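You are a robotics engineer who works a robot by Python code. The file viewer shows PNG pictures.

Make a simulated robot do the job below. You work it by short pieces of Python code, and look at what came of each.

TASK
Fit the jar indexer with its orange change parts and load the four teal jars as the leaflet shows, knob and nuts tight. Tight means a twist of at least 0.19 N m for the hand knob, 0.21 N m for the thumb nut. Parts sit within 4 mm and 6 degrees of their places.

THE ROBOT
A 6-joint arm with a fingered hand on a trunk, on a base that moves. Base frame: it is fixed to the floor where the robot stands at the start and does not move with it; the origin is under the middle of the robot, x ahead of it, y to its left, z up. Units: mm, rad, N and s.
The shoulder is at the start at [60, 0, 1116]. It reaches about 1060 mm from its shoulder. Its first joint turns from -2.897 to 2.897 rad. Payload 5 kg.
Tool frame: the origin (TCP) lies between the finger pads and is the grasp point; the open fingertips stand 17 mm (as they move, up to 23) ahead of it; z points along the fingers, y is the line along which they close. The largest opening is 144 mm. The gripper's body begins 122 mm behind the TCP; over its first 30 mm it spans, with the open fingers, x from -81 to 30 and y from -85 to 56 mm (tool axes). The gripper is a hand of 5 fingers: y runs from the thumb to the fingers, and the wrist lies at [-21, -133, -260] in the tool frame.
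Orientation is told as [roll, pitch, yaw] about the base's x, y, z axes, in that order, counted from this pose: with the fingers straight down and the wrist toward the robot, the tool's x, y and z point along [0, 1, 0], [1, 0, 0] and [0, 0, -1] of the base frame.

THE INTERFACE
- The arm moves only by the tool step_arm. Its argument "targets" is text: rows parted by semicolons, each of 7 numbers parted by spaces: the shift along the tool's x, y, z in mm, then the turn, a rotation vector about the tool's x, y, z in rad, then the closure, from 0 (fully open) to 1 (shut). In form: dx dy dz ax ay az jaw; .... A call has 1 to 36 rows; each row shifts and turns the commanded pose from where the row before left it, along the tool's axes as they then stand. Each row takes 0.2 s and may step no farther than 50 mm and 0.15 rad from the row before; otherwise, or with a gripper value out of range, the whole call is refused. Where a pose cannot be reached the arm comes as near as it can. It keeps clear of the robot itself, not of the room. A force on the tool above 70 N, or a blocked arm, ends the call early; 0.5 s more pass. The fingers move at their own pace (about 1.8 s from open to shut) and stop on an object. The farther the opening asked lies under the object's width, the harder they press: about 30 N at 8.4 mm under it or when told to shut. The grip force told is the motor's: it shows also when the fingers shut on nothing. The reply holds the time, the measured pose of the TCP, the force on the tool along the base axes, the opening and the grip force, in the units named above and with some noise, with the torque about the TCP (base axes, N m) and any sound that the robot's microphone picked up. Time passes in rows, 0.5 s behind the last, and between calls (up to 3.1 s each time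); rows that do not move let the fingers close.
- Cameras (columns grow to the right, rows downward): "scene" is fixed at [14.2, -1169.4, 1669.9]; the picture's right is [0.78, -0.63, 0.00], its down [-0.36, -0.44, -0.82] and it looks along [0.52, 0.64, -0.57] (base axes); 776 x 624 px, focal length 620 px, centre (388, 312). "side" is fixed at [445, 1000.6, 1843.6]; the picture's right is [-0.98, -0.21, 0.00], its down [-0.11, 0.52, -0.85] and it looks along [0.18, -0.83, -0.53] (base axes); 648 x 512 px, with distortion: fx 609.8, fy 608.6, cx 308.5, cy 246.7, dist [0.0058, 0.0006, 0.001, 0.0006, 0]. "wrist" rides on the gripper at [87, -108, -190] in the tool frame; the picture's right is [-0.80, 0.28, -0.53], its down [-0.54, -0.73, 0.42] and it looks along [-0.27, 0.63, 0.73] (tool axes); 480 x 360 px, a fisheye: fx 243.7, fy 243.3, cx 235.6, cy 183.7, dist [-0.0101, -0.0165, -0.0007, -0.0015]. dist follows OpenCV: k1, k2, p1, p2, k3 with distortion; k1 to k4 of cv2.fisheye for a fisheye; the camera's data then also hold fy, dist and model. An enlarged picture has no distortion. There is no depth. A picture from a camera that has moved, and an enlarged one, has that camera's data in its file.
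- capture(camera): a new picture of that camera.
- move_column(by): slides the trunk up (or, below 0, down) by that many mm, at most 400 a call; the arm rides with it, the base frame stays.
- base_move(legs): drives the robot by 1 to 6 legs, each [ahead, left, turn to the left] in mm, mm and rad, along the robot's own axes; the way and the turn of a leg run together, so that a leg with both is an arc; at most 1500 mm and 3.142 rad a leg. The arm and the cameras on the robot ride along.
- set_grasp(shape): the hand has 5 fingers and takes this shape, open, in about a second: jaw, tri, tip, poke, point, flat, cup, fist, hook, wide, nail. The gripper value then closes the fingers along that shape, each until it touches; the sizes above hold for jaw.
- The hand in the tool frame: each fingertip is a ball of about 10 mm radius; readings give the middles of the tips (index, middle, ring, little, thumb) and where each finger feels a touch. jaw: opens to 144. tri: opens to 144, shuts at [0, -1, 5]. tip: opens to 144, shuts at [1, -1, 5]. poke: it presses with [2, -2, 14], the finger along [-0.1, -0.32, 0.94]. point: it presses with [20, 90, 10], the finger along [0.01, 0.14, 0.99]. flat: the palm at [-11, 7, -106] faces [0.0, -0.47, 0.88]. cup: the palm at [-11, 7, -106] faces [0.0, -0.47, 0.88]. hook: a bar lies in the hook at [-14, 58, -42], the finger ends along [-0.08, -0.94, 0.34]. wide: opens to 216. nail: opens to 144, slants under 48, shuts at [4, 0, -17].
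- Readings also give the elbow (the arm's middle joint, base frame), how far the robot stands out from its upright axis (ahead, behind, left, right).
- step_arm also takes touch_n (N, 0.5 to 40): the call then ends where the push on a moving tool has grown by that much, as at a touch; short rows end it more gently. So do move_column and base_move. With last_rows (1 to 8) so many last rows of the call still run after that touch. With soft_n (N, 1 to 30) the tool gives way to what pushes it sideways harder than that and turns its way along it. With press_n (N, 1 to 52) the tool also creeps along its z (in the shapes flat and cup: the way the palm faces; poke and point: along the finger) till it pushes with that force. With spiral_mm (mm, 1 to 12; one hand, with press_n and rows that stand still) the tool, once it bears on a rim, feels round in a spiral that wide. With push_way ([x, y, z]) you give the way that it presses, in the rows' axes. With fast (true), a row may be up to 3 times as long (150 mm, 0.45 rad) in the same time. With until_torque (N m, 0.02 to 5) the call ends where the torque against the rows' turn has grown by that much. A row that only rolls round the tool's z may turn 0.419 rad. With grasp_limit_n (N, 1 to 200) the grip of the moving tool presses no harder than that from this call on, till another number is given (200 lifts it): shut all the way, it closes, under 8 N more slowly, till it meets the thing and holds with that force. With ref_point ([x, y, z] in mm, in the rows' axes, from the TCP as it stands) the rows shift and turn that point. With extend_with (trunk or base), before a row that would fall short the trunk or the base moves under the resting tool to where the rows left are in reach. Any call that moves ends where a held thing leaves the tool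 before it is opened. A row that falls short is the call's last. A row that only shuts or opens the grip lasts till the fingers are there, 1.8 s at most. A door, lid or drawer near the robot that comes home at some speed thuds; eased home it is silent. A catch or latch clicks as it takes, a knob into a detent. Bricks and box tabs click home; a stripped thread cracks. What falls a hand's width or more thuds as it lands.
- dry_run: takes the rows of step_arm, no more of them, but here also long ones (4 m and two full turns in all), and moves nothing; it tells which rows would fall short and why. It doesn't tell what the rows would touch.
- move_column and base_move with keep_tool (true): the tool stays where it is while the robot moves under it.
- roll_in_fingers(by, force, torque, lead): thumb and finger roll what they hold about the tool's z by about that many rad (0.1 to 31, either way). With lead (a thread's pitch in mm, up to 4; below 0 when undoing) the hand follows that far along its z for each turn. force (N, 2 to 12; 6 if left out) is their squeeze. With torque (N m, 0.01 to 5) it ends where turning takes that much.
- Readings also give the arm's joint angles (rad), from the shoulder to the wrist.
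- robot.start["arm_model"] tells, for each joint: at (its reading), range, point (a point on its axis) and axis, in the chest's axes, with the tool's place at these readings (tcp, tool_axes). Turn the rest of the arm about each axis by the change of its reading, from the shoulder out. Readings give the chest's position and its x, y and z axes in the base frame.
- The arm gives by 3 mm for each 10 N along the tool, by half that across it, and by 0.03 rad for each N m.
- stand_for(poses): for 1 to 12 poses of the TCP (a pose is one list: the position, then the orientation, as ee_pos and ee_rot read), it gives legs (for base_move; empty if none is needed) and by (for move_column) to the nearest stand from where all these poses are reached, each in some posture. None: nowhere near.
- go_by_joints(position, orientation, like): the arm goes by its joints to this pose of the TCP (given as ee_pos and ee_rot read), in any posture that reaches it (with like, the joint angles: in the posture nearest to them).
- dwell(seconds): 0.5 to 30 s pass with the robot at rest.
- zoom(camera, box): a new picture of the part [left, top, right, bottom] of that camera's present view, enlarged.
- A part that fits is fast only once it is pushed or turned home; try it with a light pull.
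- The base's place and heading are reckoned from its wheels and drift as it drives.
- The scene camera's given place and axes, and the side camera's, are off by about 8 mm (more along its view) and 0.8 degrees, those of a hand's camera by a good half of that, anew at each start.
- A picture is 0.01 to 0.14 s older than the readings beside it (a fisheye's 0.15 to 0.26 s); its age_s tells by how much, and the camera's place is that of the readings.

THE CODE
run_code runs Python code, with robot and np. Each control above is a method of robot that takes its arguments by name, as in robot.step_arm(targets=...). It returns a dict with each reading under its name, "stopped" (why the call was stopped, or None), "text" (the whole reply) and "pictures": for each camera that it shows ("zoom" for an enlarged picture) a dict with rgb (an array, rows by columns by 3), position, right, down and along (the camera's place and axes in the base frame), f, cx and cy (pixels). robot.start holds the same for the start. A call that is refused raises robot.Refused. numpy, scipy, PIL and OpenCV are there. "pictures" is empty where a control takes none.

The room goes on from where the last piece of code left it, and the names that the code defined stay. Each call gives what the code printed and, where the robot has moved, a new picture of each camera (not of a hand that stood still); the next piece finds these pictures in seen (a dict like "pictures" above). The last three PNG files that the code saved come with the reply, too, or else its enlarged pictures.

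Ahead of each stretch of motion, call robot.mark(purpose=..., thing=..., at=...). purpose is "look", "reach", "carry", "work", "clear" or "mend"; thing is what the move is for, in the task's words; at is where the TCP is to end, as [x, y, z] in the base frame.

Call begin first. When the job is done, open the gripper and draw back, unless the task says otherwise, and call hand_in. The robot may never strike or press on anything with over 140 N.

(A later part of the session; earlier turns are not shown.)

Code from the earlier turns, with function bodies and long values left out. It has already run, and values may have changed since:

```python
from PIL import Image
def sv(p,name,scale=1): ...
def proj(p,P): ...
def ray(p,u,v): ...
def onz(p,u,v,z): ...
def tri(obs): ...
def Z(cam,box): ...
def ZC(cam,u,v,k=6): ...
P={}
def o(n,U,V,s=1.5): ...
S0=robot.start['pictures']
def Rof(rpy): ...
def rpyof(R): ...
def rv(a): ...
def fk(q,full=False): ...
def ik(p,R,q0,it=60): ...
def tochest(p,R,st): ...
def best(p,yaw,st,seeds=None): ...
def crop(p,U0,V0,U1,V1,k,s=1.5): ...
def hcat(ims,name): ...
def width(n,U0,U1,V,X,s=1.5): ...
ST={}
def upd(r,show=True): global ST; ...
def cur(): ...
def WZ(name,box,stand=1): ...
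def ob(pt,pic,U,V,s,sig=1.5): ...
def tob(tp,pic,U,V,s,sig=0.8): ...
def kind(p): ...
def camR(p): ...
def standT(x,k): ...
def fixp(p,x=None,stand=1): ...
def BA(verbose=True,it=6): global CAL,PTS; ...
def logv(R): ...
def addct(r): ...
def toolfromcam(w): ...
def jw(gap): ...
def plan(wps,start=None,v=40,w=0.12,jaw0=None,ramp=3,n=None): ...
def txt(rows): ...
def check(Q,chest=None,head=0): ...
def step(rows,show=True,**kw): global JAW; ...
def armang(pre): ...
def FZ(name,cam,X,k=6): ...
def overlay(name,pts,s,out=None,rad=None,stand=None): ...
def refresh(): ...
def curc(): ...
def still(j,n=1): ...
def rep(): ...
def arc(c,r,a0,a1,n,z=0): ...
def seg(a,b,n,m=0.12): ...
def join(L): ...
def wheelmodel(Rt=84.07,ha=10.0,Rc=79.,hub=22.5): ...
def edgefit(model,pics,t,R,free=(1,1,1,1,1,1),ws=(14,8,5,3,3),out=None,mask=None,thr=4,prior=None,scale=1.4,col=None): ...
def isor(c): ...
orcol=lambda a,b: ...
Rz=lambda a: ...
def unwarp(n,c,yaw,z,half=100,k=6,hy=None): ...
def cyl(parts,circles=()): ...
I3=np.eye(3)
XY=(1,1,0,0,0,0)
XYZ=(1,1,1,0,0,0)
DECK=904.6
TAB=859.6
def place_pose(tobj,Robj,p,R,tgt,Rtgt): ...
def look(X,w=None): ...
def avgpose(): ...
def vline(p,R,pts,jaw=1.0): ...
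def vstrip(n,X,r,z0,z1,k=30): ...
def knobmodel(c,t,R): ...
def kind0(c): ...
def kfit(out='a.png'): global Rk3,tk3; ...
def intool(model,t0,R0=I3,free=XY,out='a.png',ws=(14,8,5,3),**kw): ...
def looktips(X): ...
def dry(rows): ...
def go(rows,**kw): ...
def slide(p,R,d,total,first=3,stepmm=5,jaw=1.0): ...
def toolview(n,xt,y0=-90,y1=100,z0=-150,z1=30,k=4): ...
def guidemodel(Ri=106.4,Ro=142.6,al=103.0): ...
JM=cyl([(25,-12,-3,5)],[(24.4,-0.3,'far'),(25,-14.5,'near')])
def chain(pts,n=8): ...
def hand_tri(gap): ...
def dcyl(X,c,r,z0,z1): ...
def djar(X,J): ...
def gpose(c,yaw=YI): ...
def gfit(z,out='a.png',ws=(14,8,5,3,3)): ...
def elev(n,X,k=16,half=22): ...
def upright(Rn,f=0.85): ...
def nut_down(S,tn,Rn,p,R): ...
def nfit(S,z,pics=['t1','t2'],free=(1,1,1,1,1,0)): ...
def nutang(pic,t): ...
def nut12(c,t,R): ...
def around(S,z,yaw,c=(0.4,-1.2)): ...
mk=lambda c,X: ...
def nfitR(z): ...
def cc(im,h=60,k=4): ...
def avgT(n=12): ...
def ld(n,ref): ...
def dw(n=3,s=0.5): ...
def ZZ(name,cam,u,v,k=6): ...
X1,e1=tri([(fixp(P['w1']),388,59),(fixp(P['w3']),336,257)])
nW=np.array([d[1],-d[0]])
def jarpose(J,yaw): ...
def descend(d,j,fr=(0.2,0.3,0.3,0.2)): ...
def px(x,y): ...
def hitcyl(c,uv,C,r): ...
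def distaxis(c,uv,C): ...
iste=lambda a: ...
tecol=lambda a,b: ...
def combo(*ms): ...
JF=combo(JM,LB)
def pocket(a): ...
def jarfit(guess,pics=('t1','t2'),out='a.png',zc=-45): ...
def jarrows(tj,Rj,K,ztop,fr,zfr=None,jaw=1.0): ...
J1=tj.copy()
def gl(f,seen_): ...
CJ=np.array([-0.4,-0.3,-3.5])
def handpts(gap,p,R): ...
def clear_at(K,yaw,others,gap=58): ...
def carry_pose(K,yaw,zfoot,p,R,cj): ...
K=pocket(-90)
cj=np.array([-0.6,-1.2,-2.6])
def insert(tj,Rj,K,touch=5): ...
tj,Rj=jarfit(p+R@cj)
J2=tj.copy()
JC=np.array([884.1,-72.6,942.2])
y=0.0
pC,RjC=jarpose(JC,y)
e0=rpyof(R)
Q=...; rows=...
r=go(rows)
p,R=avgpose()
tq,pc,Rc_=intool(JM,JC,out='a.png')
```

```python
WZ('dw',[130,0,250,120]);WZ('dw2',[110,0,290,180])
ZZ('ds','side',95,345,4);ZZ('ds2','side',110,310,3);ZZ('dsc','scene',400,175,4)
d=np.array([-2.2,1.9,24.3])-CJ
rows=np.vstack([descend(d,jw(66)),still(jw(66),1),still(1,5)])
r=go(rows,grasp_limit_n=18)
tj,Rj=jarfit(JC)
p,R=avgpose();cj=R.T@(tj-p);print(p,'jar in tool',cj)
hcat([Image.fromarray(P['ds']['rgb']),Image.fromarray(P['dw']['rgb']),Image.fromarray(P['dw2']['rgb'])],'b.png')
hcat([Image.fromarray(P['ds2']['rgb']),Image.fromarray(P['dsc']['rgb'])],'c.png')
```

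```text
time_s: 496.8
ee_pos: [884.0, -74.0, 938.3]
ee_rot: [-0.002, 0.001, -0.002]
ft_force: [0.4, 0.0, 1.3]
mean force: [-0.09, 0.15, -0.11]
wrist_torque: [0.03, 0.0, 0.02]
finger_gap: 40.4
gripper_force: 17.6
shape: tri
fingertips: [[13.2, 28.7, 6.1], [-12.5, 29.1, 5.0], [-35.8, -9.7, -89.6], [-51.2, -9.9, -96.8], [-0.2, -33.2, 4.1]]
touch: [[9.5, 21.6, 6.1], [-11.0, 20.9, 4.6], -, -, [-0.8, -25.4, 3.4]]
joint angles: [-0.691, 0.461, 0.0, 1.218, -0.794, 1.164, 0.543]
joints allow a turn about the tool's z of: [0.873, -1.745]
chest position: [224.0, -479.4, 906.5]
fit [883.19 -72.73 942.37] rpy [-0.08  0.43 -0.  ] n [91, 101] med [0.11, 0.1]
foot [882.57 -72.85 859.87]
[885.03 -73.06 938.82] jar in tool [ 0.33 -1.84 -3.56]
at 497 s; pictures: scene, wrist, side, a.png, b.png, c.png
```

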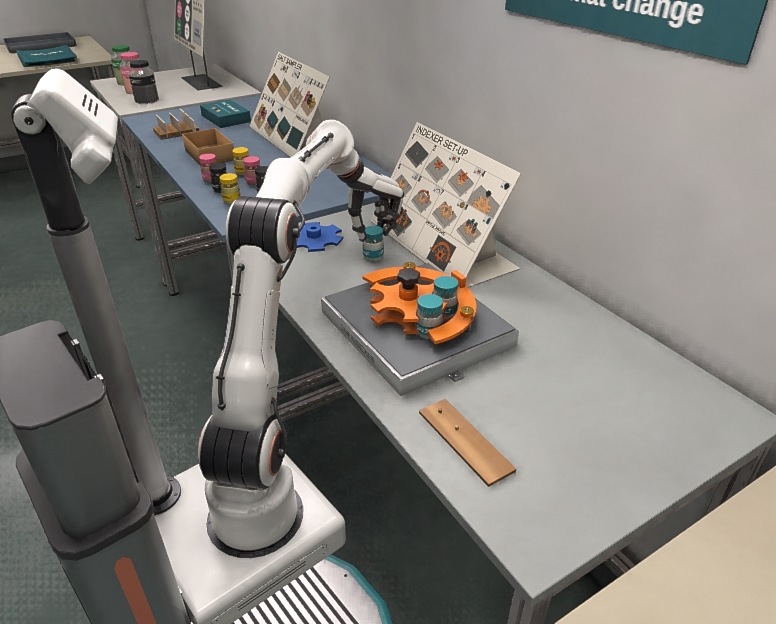

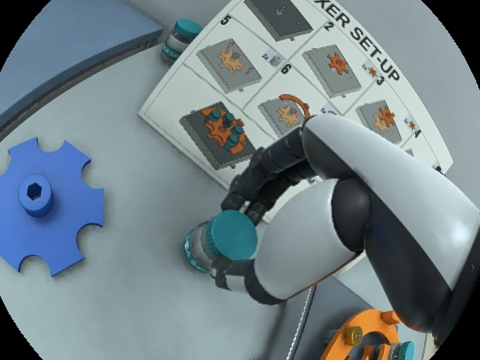

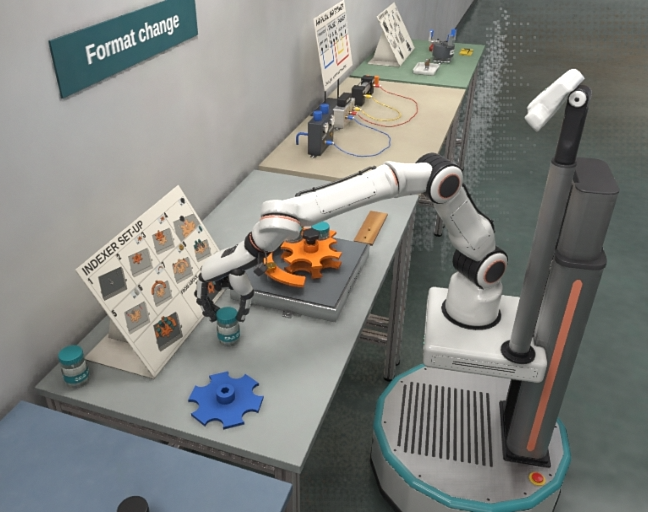

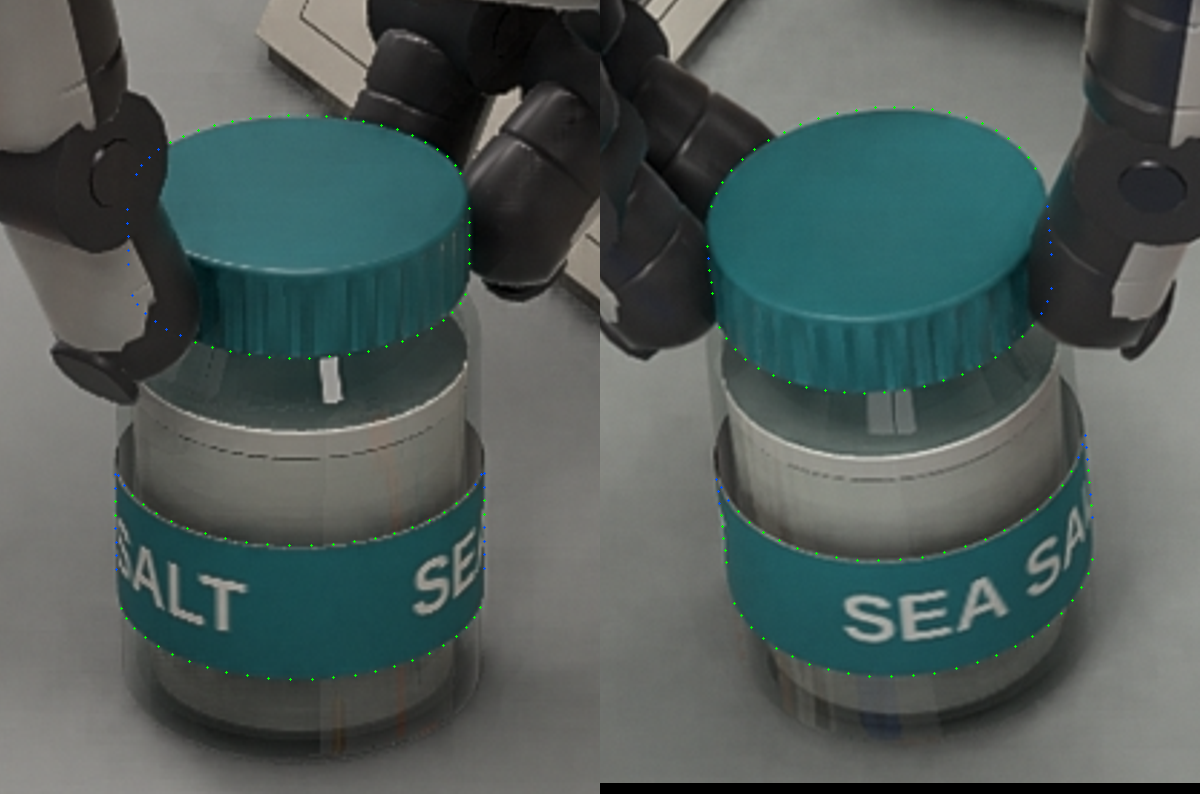

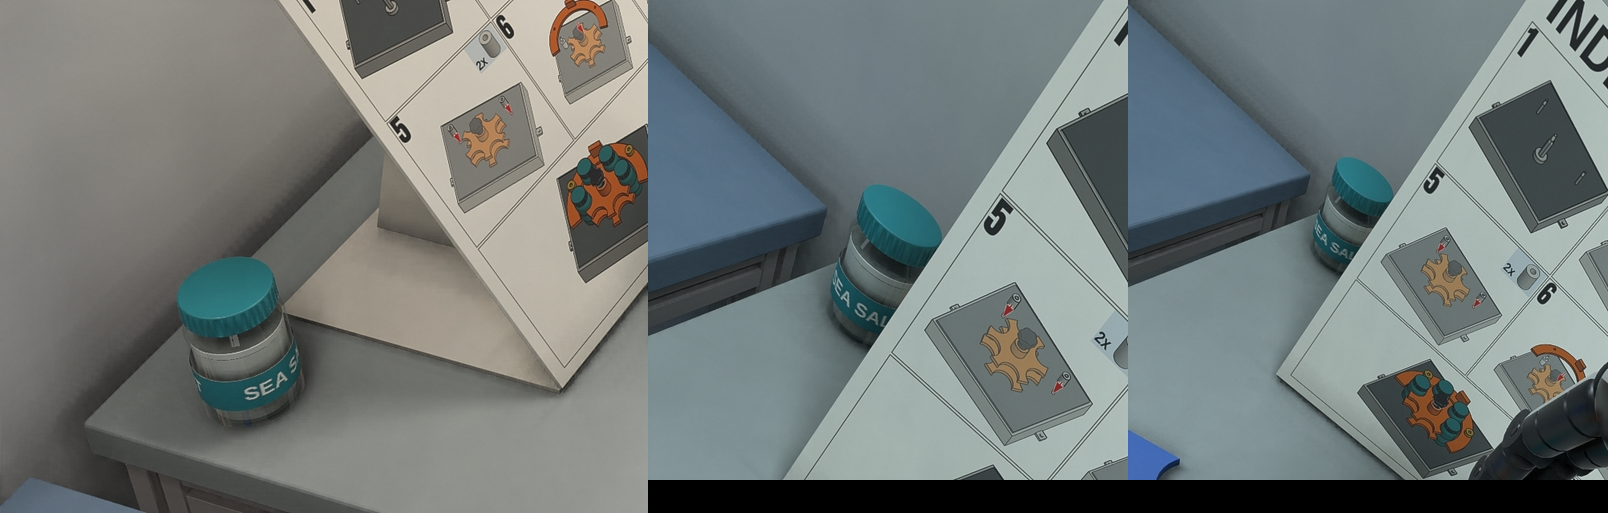

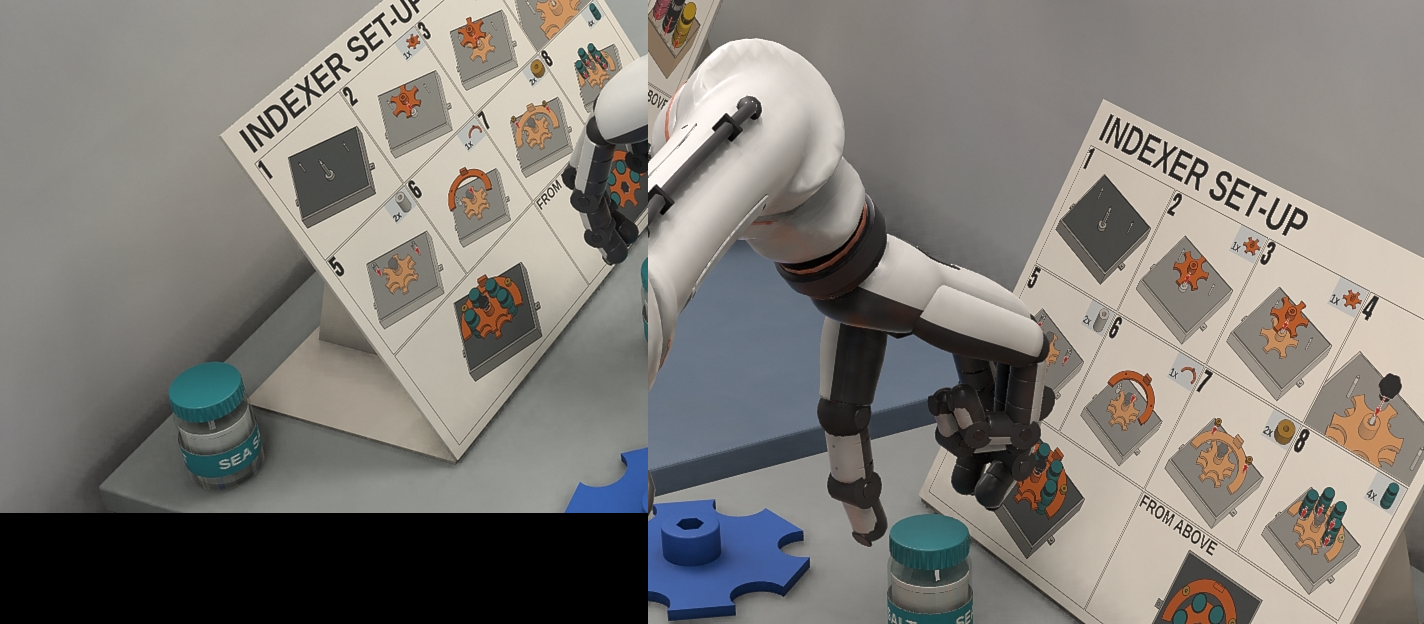

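```python
K=pocket(30);print(K)
cj=np.array([0.0,-1.2,-3.6])
pt,Rt=carry_pose(K,-0.55,954.6+9,p,R,cj)
robot.mark(purpose='carry',thing='teal jar',at=[float(K[0]),float(K[1]),983.0])
e0=rpyof(R);e1=rpyof(Rt)
rows,Q=plan([(p+[-1,-3,24],e0,1),(np.array([868,-135,1025]),e0*0.7+e1*0.3,1),(np.array([840,-240,1056]),e0*0.3+e1*0.7,1),(pt,e1,1)],start=(p,R),v=28,ramp=3)
print(Q[:,:3].round());check(Q);r=go(rows)
p,R=avgpose()
tj,Rj=jarfit(p+R@cj)
```

```text
[ 812.84 -338.59]
[[ 885.  -74.  948.]
 [ 884.  -77.  966.]
 [ 880.  -91.  990.]
 [ 875. -110. 1008.]
 [ 869. -132. 1024.]
 [ 862. -156. 1035.]
 [ 856. -181. 1045.]
 [ 849. -207. 1052.]
 [ 842. -234. 1056.]
 [ 835. -260. 1056.]
 [ 828. -287. 1054.]
 [ 821. -313. 1049.]
 [ 816. -331. 1045.]
 [ 814. -339. 1043.]]
n 14 max err 0.0 min sv 79.0 max dq 0.07 q [-0.44 -0.01  0.    1.57 -0.99  1.47  0.66]
time_s: 500.1
ee_pos: [815.7, -340.1, 1042.8]
ee_rot: [-0.002, 0.004, -0.548]
ft_force: [0.1, 0.8, -3.6]
wrist_torque: [-0.02, 0.0, 0.01]
finger_gap: 39.6
gripper_force: 17.8
shape: tri
fingertips: [[13.2, 28.7, 6.1], [-12.5, 29.1, 5.0], [-35.0, -7.0, -92.8], [-52.2, -7.6, -99.2], [-0.2, -33.2, 4.1]]
touch: [[10.2, 21.9, 5.3], [-10.7, 21.3, 4.6], -, -, [0.3, -26.0, 4.6]]
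joint angles: [-0.438, 0.002, 0.0, 1.559, -0.981, 1.478, 0.646]
joints allow a turn about the tool's z of: [1.047, -2.618]
chest position: [225.0, -480.0, 907.8]
fit [ 814.81 -338.7  1045.94] rpy [-0.25  1.36 -0.  ] n [79, 90] med [0.17, 0.12]
foot [ 812.86 -339.06  963.46]
at 500 s; pictures: scene, wrist, side, a.png
```

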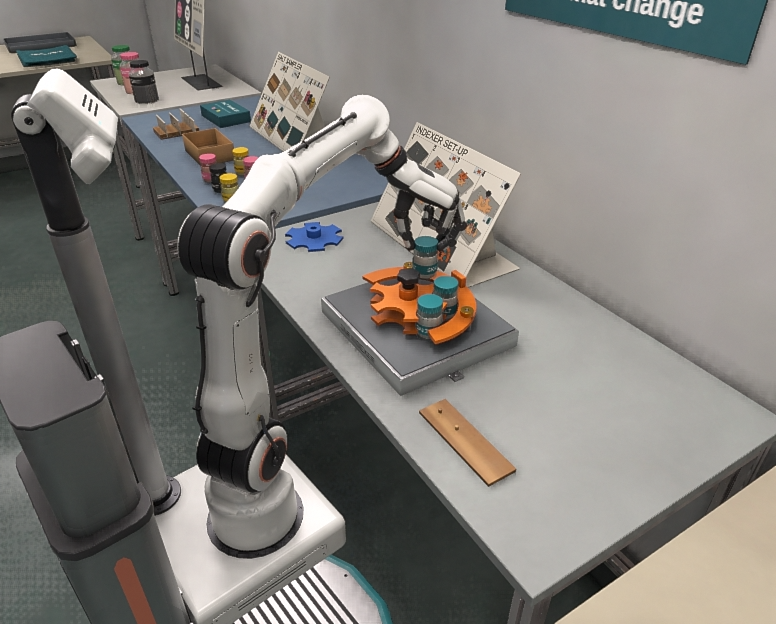

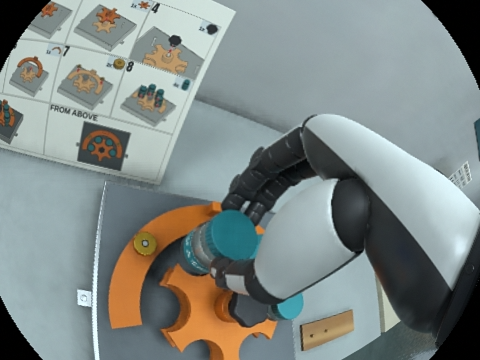

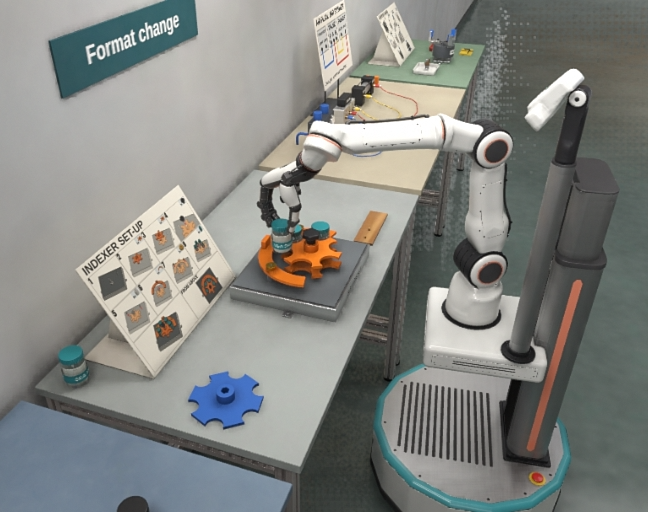

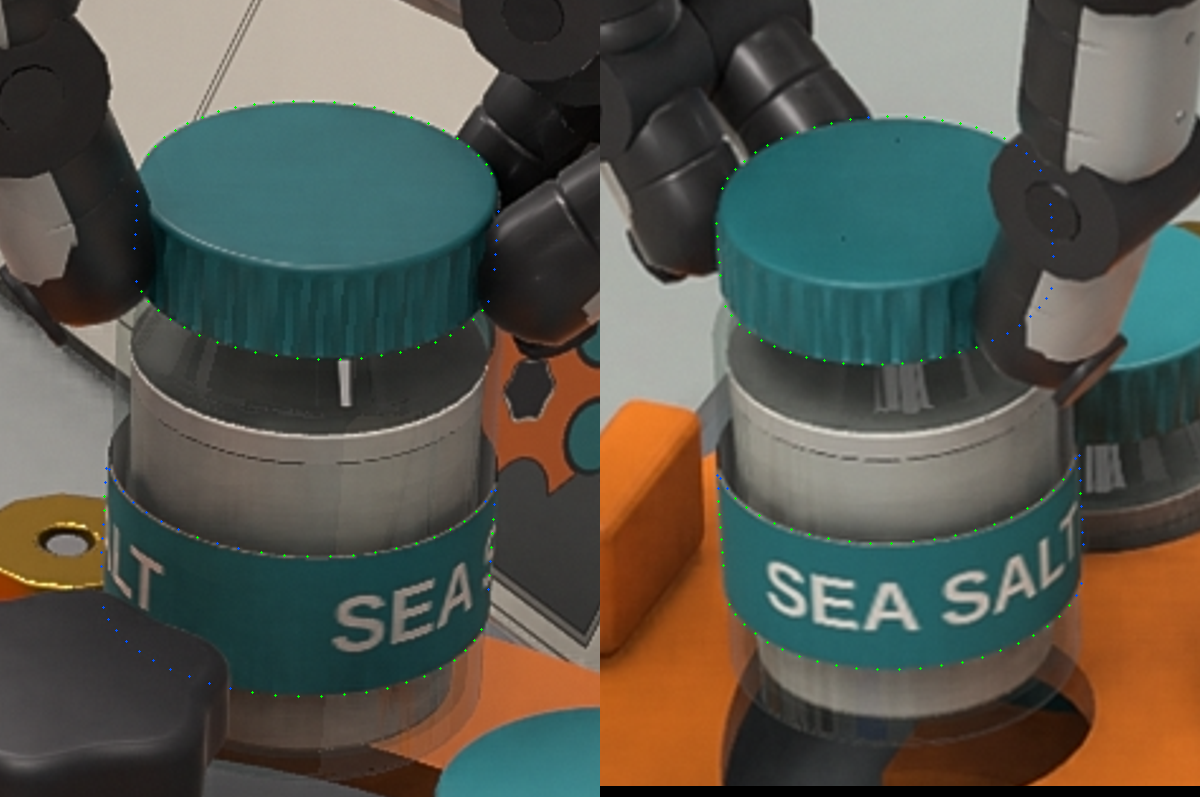

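```python
Rj=rv(np.radians([0,-0.2,0]))@Rj
r=insert(tj,Rj,K)
p,R=avgpose()
tj,Rj=jarfit(p+R@cj)
```

```text
time_s: 504.1
ee_pos: [814.2, -341.8, 984.2]
ee_rot: [0.015, -0.008, -0.546]
ft_force: [0.4, 0.7, 0.1]
wrist_torque: [0.06, 0.03, 0.03]
finger_gap: 39.7
gripper_force: 17.5
shape: tri
fingertips: [[13.3, 28.5, 6.6], [-12.4, 28.1, 5.3], [-35.4, -6.9, -92.4], [-52.2, -7.6, -99.2], [-0.2, -33.2, 4.1]]
touch: [[11.1, 22.3, 6.3], [-8.6, 20.5, 5.1], -, -, [-0.2, -26.4, 4.3]]
joint angles: [-0.442, -0.026, 0.0, 1.735, -0.96, 1.299, 0.815]
joints allow a turn about the tool's z of: [1.396, -2.618]
chest position: [224.9, -480.0, 907.8]
stopped in row 16: the force on the tool changed by as much as was asked; the commanded pose now lies on the row's line, as far along as the tool got
fit [ 812.62 -339.06  987.27] rpy [-0.21  0.16 -0.  ] n [37, 58] med [0.15, 0.19]
foot [ 812.39 -339.37  904.77]
at 504 s; pictures: scene, wrist, side, a.png
```

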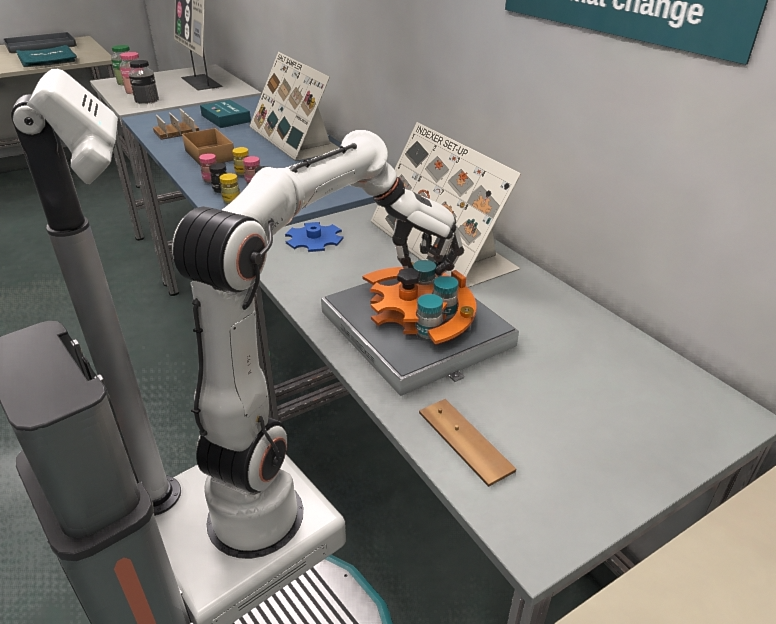

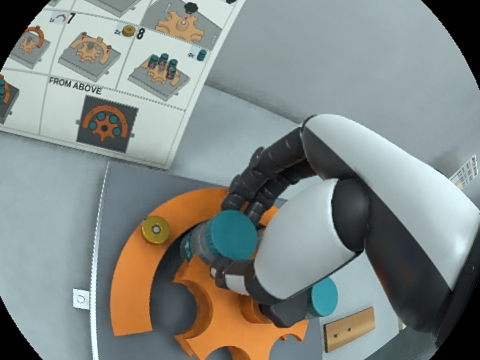

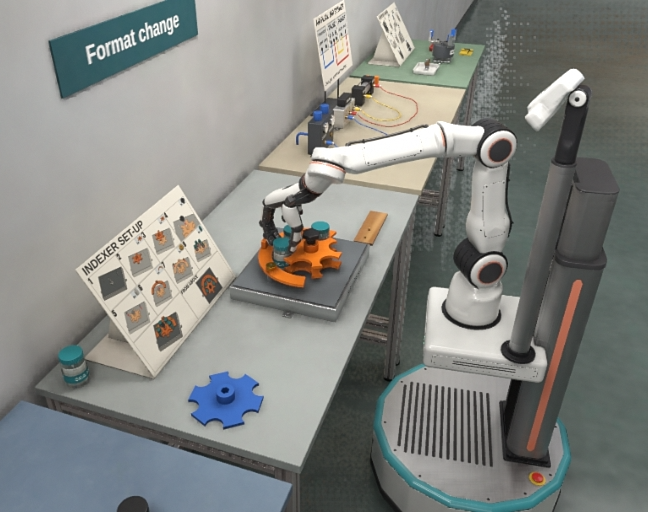

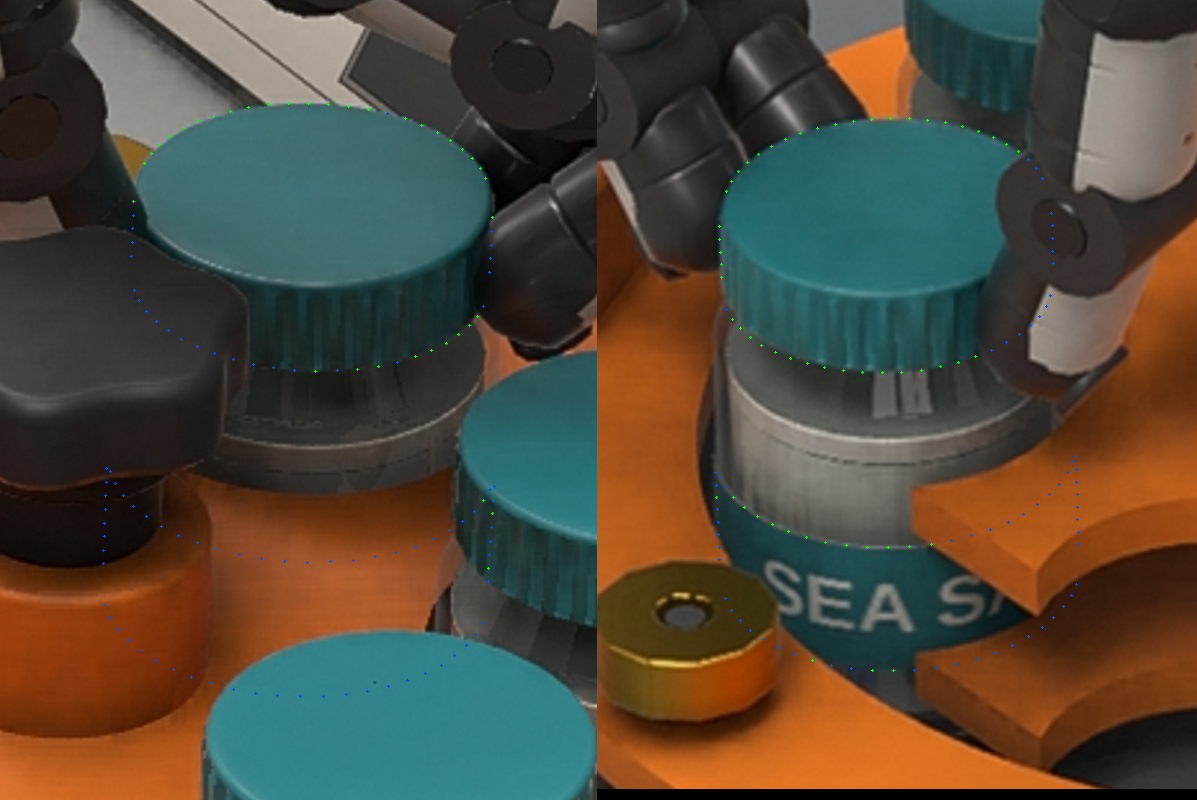

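```python
J3=tj.copy()
g=onz(fixp(P['ds']),228,282,942.1);print(g)
tD,_=edgefit(JF,['ds'],g,I3,free=XY,ws=(10,6,4,3),col=tecol)
tD2,_=edgefit(JF,['ds','dw'],tD,I3,free=XYZ,ws=(10,6,4,3),col=tecol,out='a.png')
TL,e=tri([(fixp(P['ds2']),222,132),(fixp(P['dsc']),455,100)]);print('TL',TL,e)
BL,e=tri([(fixp(P['ds2']),458,457),(fixp(P['dsc']),272,493),(fixp(P['dw2']),153,377)]);print('BL',BL,e)
print('base plate corner',onz(fixp(P['ds2']),248,402,862),'strut',onz(fixp(P['ds2']),319,338,862),'table corner',onz(fixp(P['ds2']),100,485,TAB))
print(robot.start['arm_model']); print(ST['text']); print(ST['stands out'],ST['trunk travel left (down, up)'],ST['robot x, y, heading'],ST['elbow'])
```

```text
[1173.47  123.87  942.1 ]
fit [1173.46  126.96  942.1 ] rpy [0. 0. 0.] n [106] med [0.16]
fit [1171.09  129.97  945.55] rpy [0. 0. 0.] n [106, 69] med [0.15, 0.98]
TL [1151.25   68.21 1126.06] [0.8526055207359614, 0.8526055207359263]
BL [1004.48   89.14  867.42] [0.43691275123142437, 0.4662458932501547, 0.734768395615027]
base plate corner [1192.51   62.01  862.  ] strut [1174.32  -19.03  862.  ] table corner [1256.33  163.73  859.6 ]
{'at': [1.76016, 0.06196, 0.0, 1.62857, 0.00454, 1.93505, -2.42164], 'range': [[-2.86234, 2.86234], [-1.46608, 2.05949], [0.0, 0.0], [0.03491, 2.56563], [-2.86234, 2.86234], [-2.86234, 2.86234], [-3.00197, 3.00197]], 'point': [[60.4, 0.7, -171.4], [60.5, 0.8, 0.2], [59.3, -5.5, 106.1], [49.2, -58.8, 350.9], [23.8, -191.3, 374.2], [-28.3, -463.4, 341.1], [13.8, -463.5, 285.2]], 'axis': [[-0.0005, -0.0008, -1.0], [0.9821, -0.1882, -0.0003], [0.0, 0.0, 0.0], [0.9821, -0.1882, -0.0003], [-0.1869, -0.9752, -0.1186], [0.7569, -0.6512, -0.0558], [0.6014, -0.0007, -0.799]], 'slides': [False, False, False, False, False, False, False], 'tcp': [104.9, -442.3, 80.8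], 'tool_axes': [[0.0002, 1.0, -0.0007], [1.0, -0.0002, -0.0005], [-0.0005, -0.0007, -1.0]]}
time_s: 504.1
ee_pos: [814.2, -341.8, 984.2]
ee_rot: [0.015, -0.008, -0.546]
ft_force: [0.4, 0.7, 0.1]
wrist_torque: [0.06, 0.03, 0.03]
finger_gap: 39.7
gripper_force: 17.5
shape: tri
fingertips: [[13.3, 28.5, 6.6], [-12.4, 28.1, 5.3], [-35.4, -6.9, -92.4], [-52.2, -7.6, -99.2], [-0.2, -33.2, 4.1]]
touch: [[11.1, 22.3, 6.3], [-8.6, 20.5, 5.1], -, -, [-0.2, -26.4, 4.3]]
joint angles: [-0.442, -0.026, 0.0, 1.735, -0.96, 1.299, 0.815]
elbow: [312.0, -469.9, 1263.9]
joints allow a turn about the tool's z of: [1.396, -2.618]
trunk travel left (down, up): [-316.0, 274.0]
robot x, y, heading: [226.8, -480.3, -0.005]
stands out: [660.0, 319.0, 319.0, 319.0]
chest position: [224.9, -480.0, 907.8]
chest axes: [[1.0, -0.001, -0.0007], [0.001, 1.0, -0.0008], [0.0007, 0.0008, 1.0]]
stopped in row 16: the force on the tool changed by as much as was asked; the commanded pose now lies on the row's line, as far along as the tool got
[660.0, 319.0, 319.0, 319.0] [-316.0, 274.0] [226.8, -480.3, -0.005] [312.0, -469.9, 1263.9]
at 504 s; pictures: a.png
```

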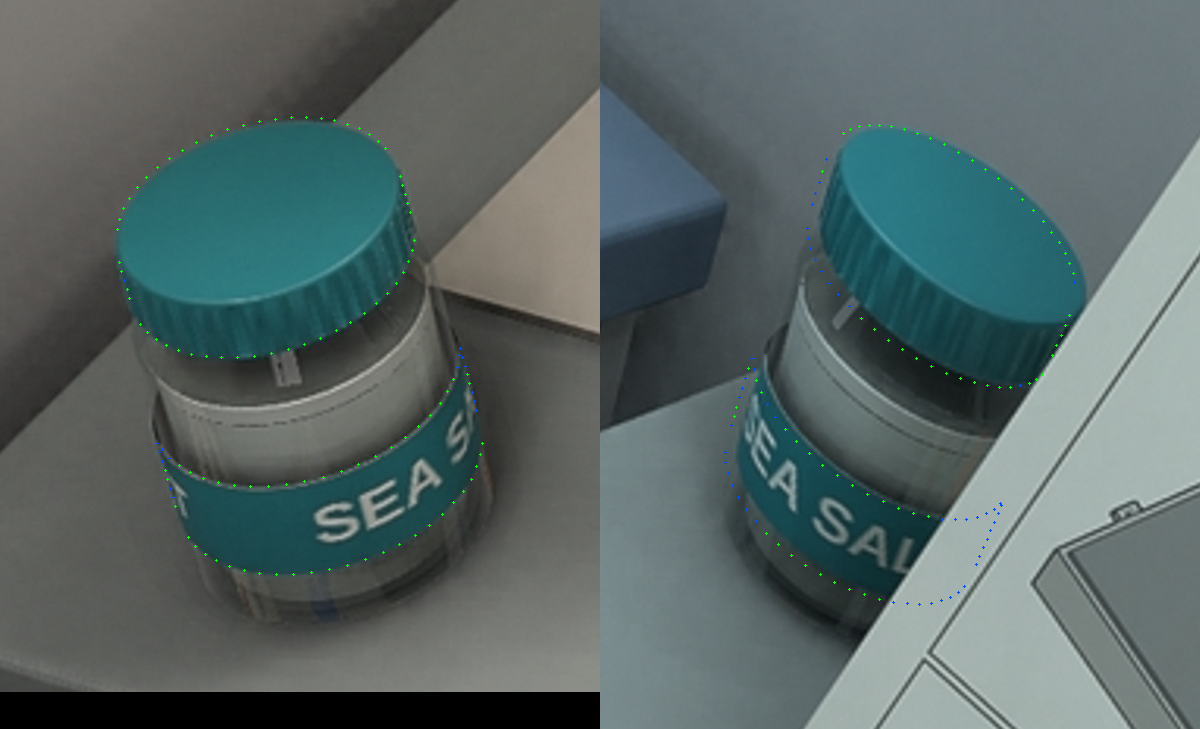

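```python
JD=np.array([1173.5,127.0,942.1])
nW3=np.r_[nW,0];uW3=np.array([-nW[1],nW[0],0]);WALL=X1@nW3+4
eB=(TL-BL);LBd=np.linalg.norm(eB);eB=eB/LBd;eL=-uW3+eB*(uW3@eB);eL/=np.linalg.norm(eL);eN=np.cross(eB,eL)
def dleaf(X):
    q=np.c_[(X-BL)@eB,(X-BL)@eL,(X-BL)@eN];lo=np.array([-8,0,-4]);hi=np.array([LBd,420,4])
    return np.linalg.norm(np.maximum(np.maximum(lo-q,q-hi),0),axis=1)
def lin(a,b,n=8): return np.linspace(np.array(a,float),np.array(b,float),n)
def handmodel(gap):
    L=[np.c_[v,np.full(len(v),11.)] for v in hand_tri(gap).values()]
    for x0,x1 in ((10,0),(-15,-14),(-40,-28),(-63,-42)):
        L.append(np.c_[lin([x0,36,-118],[x1,-55,-168]),np.linspace(19,24,8)])
    L.append(np.c_[lin([5,-58,-95],[0,-55,-150]),np.full(8,26.)])
    L.append(np.c_[lin([-21,-72,-179],[-21,-100,-216]),np.full(8,46.)])
    L.append(np.c_[lin([-21,-110,-230],[-21,-140,-270]),np.full(8,62.)])
    L.append(np.c_[lin([20,-100,-205],[92,-115,-200]),np.full(8,24.)])
    return np.vstack(L)
def Rlean(yaw,lean,pitch=0):
    return Rof([0,0,yaw])@rv(np.array([0,-lean,0.]))@rv(np.array([pitch,0,0.]))
GC=np.array([-0.3,-1.0,5.0])     # middle of the three tips in the tool frame
def poseD(J,R,depth=7.8): return np.array(J,float)-[0,0,depth]-R@GC
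def clr(p,R,gap):
    H=handmodel(gap);X=p+H[:,:3]@R.T
    return (dleaf(X)-H[:,3]).min(),(WALL-X@nW3-H[:,3]).min()
print('lean check',Rlean(0,0.35)[:,2],'D wall',WALL-JD@nW3)
for lean in (0,0.2,0.3,0.35,0.42):
    print(lean,[ (yy,)+tuple(np.round(clr(poseD(JD,Rlean(yy,lean)),Rlean(yy,lean),60)).astype(int).tolist()) for yy in (0.2,0,-0.2,-0.4,-0.6,-0.8,-1.0,-1.2,-1.5)])
```

```text
lean check [ 0.   -0.34 -0.94] D wall 96.36533940494405
0 [(0.2, -18, 10), (0, -12, 9), (-0.2, -7, 11), (-0.4, -5, 16), (-0.6, -4, 24), (-0.8, -5, 30), (-1.0, -6, 37), (-1.2, -9, 45), (-1.5, -7, 5)]
0.2 [(0.2, 14, 14), (0, 20, 11), (-0.2, 22, 11), (-0.4, 23, 14), (-0.6, 22, 20), (-0.8, 19, 24), (-1.0, 14, 27), (-1.2, 8, 13), (-1.5, 2, -33)]
0.3 [(0.2, 31, 15), (0, 35, 11), (-0.2, 37, 10), (-0.4, 37, 12), (-0.6, 35, 17), (-0.8, 31, 20), (-1.0, 26, 18), (-1.2, 19, -3), (-1.5, 11, -50)]
0.35 [(0.2, 38, 16), (0, 42, 12), (-0.2, 44, 10), (-0.4, 44, 12), (-0.6, 42, 16), (-0.8, 37, 16), (-1.0, 31, 14), (-1.2, 25, -10), (-1.5, 16, -58)]
0.42 [(0.2, 49, 17), (0, 53, 12), (-0.2, 55, 10), (-0.4, 54, 11), (-0.6, 51, 15), (-0.8, 46, 11), (-1.0, 40, 8), (-1.2, 33, -19), (-1.5, 24, -69)]
at 504 s; pictures: none, as the robot has not moved
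```

```python
LEAN=0.3
RD=Rlean(-0.7,LEAN);pD=poseD(JD,RD);K4=pocket(90)
RP=Rlean(0.45,LEAN);pP=poseD(np.r_[K4,DECK+82.5],RP)
print(pD,rpyof(RD),pP,rpyof(RP))
qs=np.array(ST['joint angles'])
def solve(p,R,st,q0=None):
    pc,Rc=tochest(p,R,st);a=np.arctan2(pc[1],pc[0]-60)
    best=None
    for q in ([-a,0.3,0,1.3,-0.3,1.2,0],[-a,0.0,0,1.7,0.3,1.2,-1],[-a,0.6,0,0.9,-0.9,1.4,0.6]):
        s=ik(pc,Rc,np.array(q,float),120)
        if best is None or s[1]<best[1]-0.05: best=s
    return best
for dz in (0,120):
  for X,Y in ((340,0),(340,50),(340,100),(365,0),(365,50),(365,100),(320,100),(340,150)):
    b=X*nW+Y*uW3[:2];st=(b[0],b[1],0,907+dz)
    o=[solve(p_,R_,st) for p_,R_ in ((pD,RD),(pD+[-8,20,45],RD),(pP+[0,0,75],RP),(pP,RP))]
    print(dz,X,Y,b.round(),'err',[round(float(s[1]),1) for s in o],'sv',[int(s[2]) for s in o],'qD',o[1][0],'qP',o[3][0])
print(robot.stand_for(poses=[list(pD)+list(rpyof(RD)),list(pD+[-8,20,45])+list(rpyof(RD)),list(pP)+list(rpyof(RP)),list(pP+[0,0,75])+list(rpyof(RP))])['text'])
```

```text
[1175.4   127.71  938.99] [-0.3  0.  -0.7] [ 751.04 -288.98  983.99] [-0.3   0.    0.45]
0 340 0 [337. -46.] err [56.9, 73.9, 0.0, 0.0] sv [12, 5, 114, 108] qD [-0.43  1.08  0.    0.15 -1.38  2.16  0.14] qP [ 0.88 -0.35  0.    2.05  0.29  1.28 -1.99]
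0 340 50 [344.   4.] err [34.7, 47.8, 0.0, 0.0] sv [12, 2, 120, 118] qD [-0.37  1.05  0.    0.18 -1.38  2.12  0.1 ] qP [ 0.98 -0.25  0.    1.96  0.3   1.33 -2.11]
0 340 100 [350.  54.] err [15.2, 30.8, 0.0, 0.0] sv [12, 12, 117, 124] qD [-0.31  0.96  0.    0.33 -1.33  2.01  0.13] qP [ 1.06 -0.14  0.    1.86  0.29  1.39 -2.2 ]
0 365 0 [362. -49.] err [37.5, 55.9, 0.0, 0.0] sv [12, 12, 111, 106] qD [-0.45  0.97  0.    0.33 -1.36  2.09  0.22] qP [ 0.93 -0.4   0.    2.09  0.28  1.33 -2.05]
0 365 50 [368.   1.] err [15.8, 32.1, 0.0, 0.0] sv [15, 12, 119, 116] qD [-0.39  0.96  0.    0.33 -1.37  2.08  0.16] qP [ 1.03 -0.29  0.    2.    0.29  1.38 -2.17]
0 365 100 [375.  50.] err [0.0, 11.0, 0.0, 0.0] sv [25, 12, 119, 124] qD [-0.33  0.95  0.    0.33 -1.38  2.06  0.1 ] qP [ 1.11 -0.18  0.    1.9   0.29  1.43 -2.26]
0 320 100 [331.  56.] err [31.6, 46.5, 0.0, 0.0] sv [12, 7, 116, 123] qD [-0.3   1.08  0.    0.13 -1.36  2.1   0.04] qP [ 1.02 -0.1   0.    1.83  0.3   1.36 -2.16]
0 340 150 [357. 103.] err [0.0, 13.0, 0.0, 0.0] sv [17, 12, 111, 120] qD [-0.25  0.95  0.    0.33 -1.32  1.99  0.08] qP [ 1.13 -0.02  0.    1.74  0.28  1.45 -2.28]
120 340 0 [337. -46.] err [23.8, 34.9, 0.0, 0.0] sv [12, 12, 103, 96] qD [-0.43  1.12  0.    0.33 -1.3   1.94  0.36] qP [ 0.88 -0.28  0.    2.29  0.52  0.99 -2.14]
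120 340 50 [344.   4.] err [0.0, 13.1, 0.0, 0.0] sv [6, 18, 114, 106] qD [-0.37  1.08  0.    0.4  -1.29  1.89  0.34] qP [ 0.98 -0.18  0.    2.2   0.52  1.06 -2.26]
120 340 100 [350.  54.] err [0.0, 0.0, 0.0, 0.0] sv [44, 33, 124, 116] qD [-0.31  0.99  0.    0.56 -1.24  1.77  0.39] qP [ 1.06 -0.07  0.    2.09  0.5   1.12 -2.34]
120 365 0 [362. -49.] err [2.4, 16.6, 0.0, 0.0] sv [6, 16, 102, 96] qD [-0.45  1.28  0.    0.03 -1.44  2.14  0.16] qP [ 0.93 -0.34  0.    2.34  0.5   1.04 -2.19]
120 365 50 [368.   1.] err [0.0, 0.0, 0.0, 0.0] sv [44, 31, 113, 107] qD [-0.39  1.    0.    0.54 -1.28  1.85  0.41] qP [ 1.03 -0.22  0.    2.24  0.5   1.1  -2.31]
120 365 100 [375.  50.] err [0.0, 0.0, 0.0, 0.0] sv [60, 53, 123, 118] qD [-0.33  0.85  0.    0.8  -1.21  1.68  0.51] qP [ 1.11 -0.11  0.    2.13  0.49  1.16 -2.4 ]
120 320 100 [331.  56.] err [0.0, 44.4, 0.0, 0.0] sv [18, 17, 125, 115] qD [-0.3   1.32  0.    0.03 -1.37  2.05  0.07] qP [ 1.02 -0.03  0.    2.05  0.51  1.09 -2.3 ]
120 340 150 [357. 103.] err [0.0, 0.0, 0.0, 0.0] sv [58, 52, 123, 122] qD [-0.25  0.86  0.    0.78 -1.18  1.62  0.46] qP [ 1.13  0.04  0.    1.97  0.47  1.18 -2.41]
legs: [[375.0, 300.0, 0.0], [0.0, 0.0, 0.262]]
by: 0.0
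at 504 s; pictures: scene, wrist, side
```

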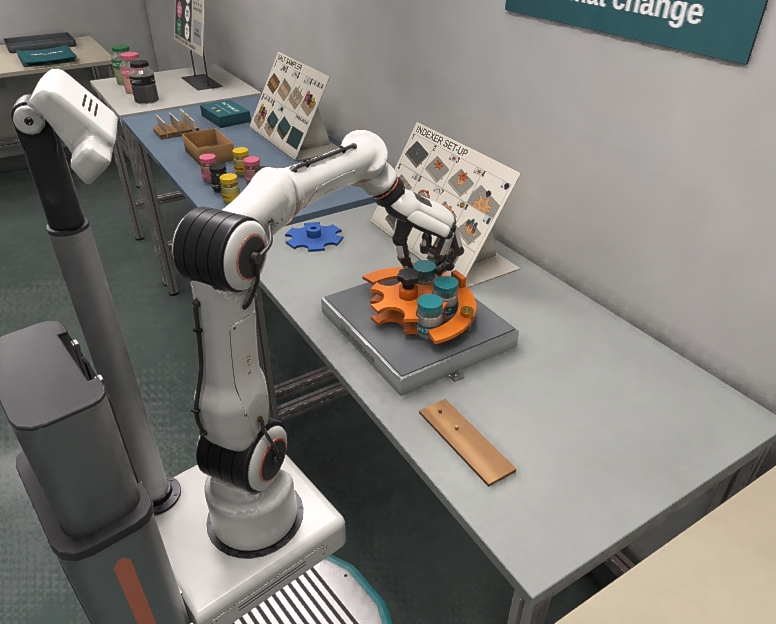

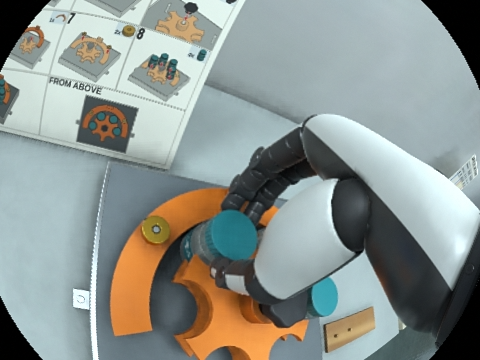

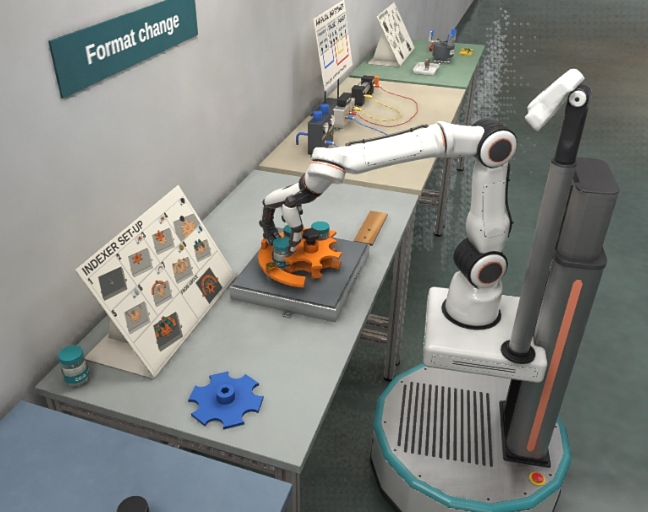

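```python
ZZ('lg','scene',262,310,3);ZZ('lg2','side',300,470,4);ZZ('nb','scene',270,130,3)
hcat([Image.fromarray(P['lg']['rgb']),Image.fromarray(P['lg2']['rgb'])],'a.png');sv(P['nb'],'b.png')
sc=fixp(S0['scene'])
for nm,uv,z in (('other leaflet foot',(298,159),862),('other leaflet plate',(343,151),862),('black jar',(264,195),862),('blue corner',(222,238),862)): print(nm,onz(sc,*uv,z))
```

```text
other leaflet foot [1107.96  630.56  862.  ]
other leaflet plate [1275.82  593.17  862.  ]
black jar [862.02 444.42 862.  ]
blue corner [629.69 273.2  862.  ]
at 504 s; pictures: a.png, b.png
```

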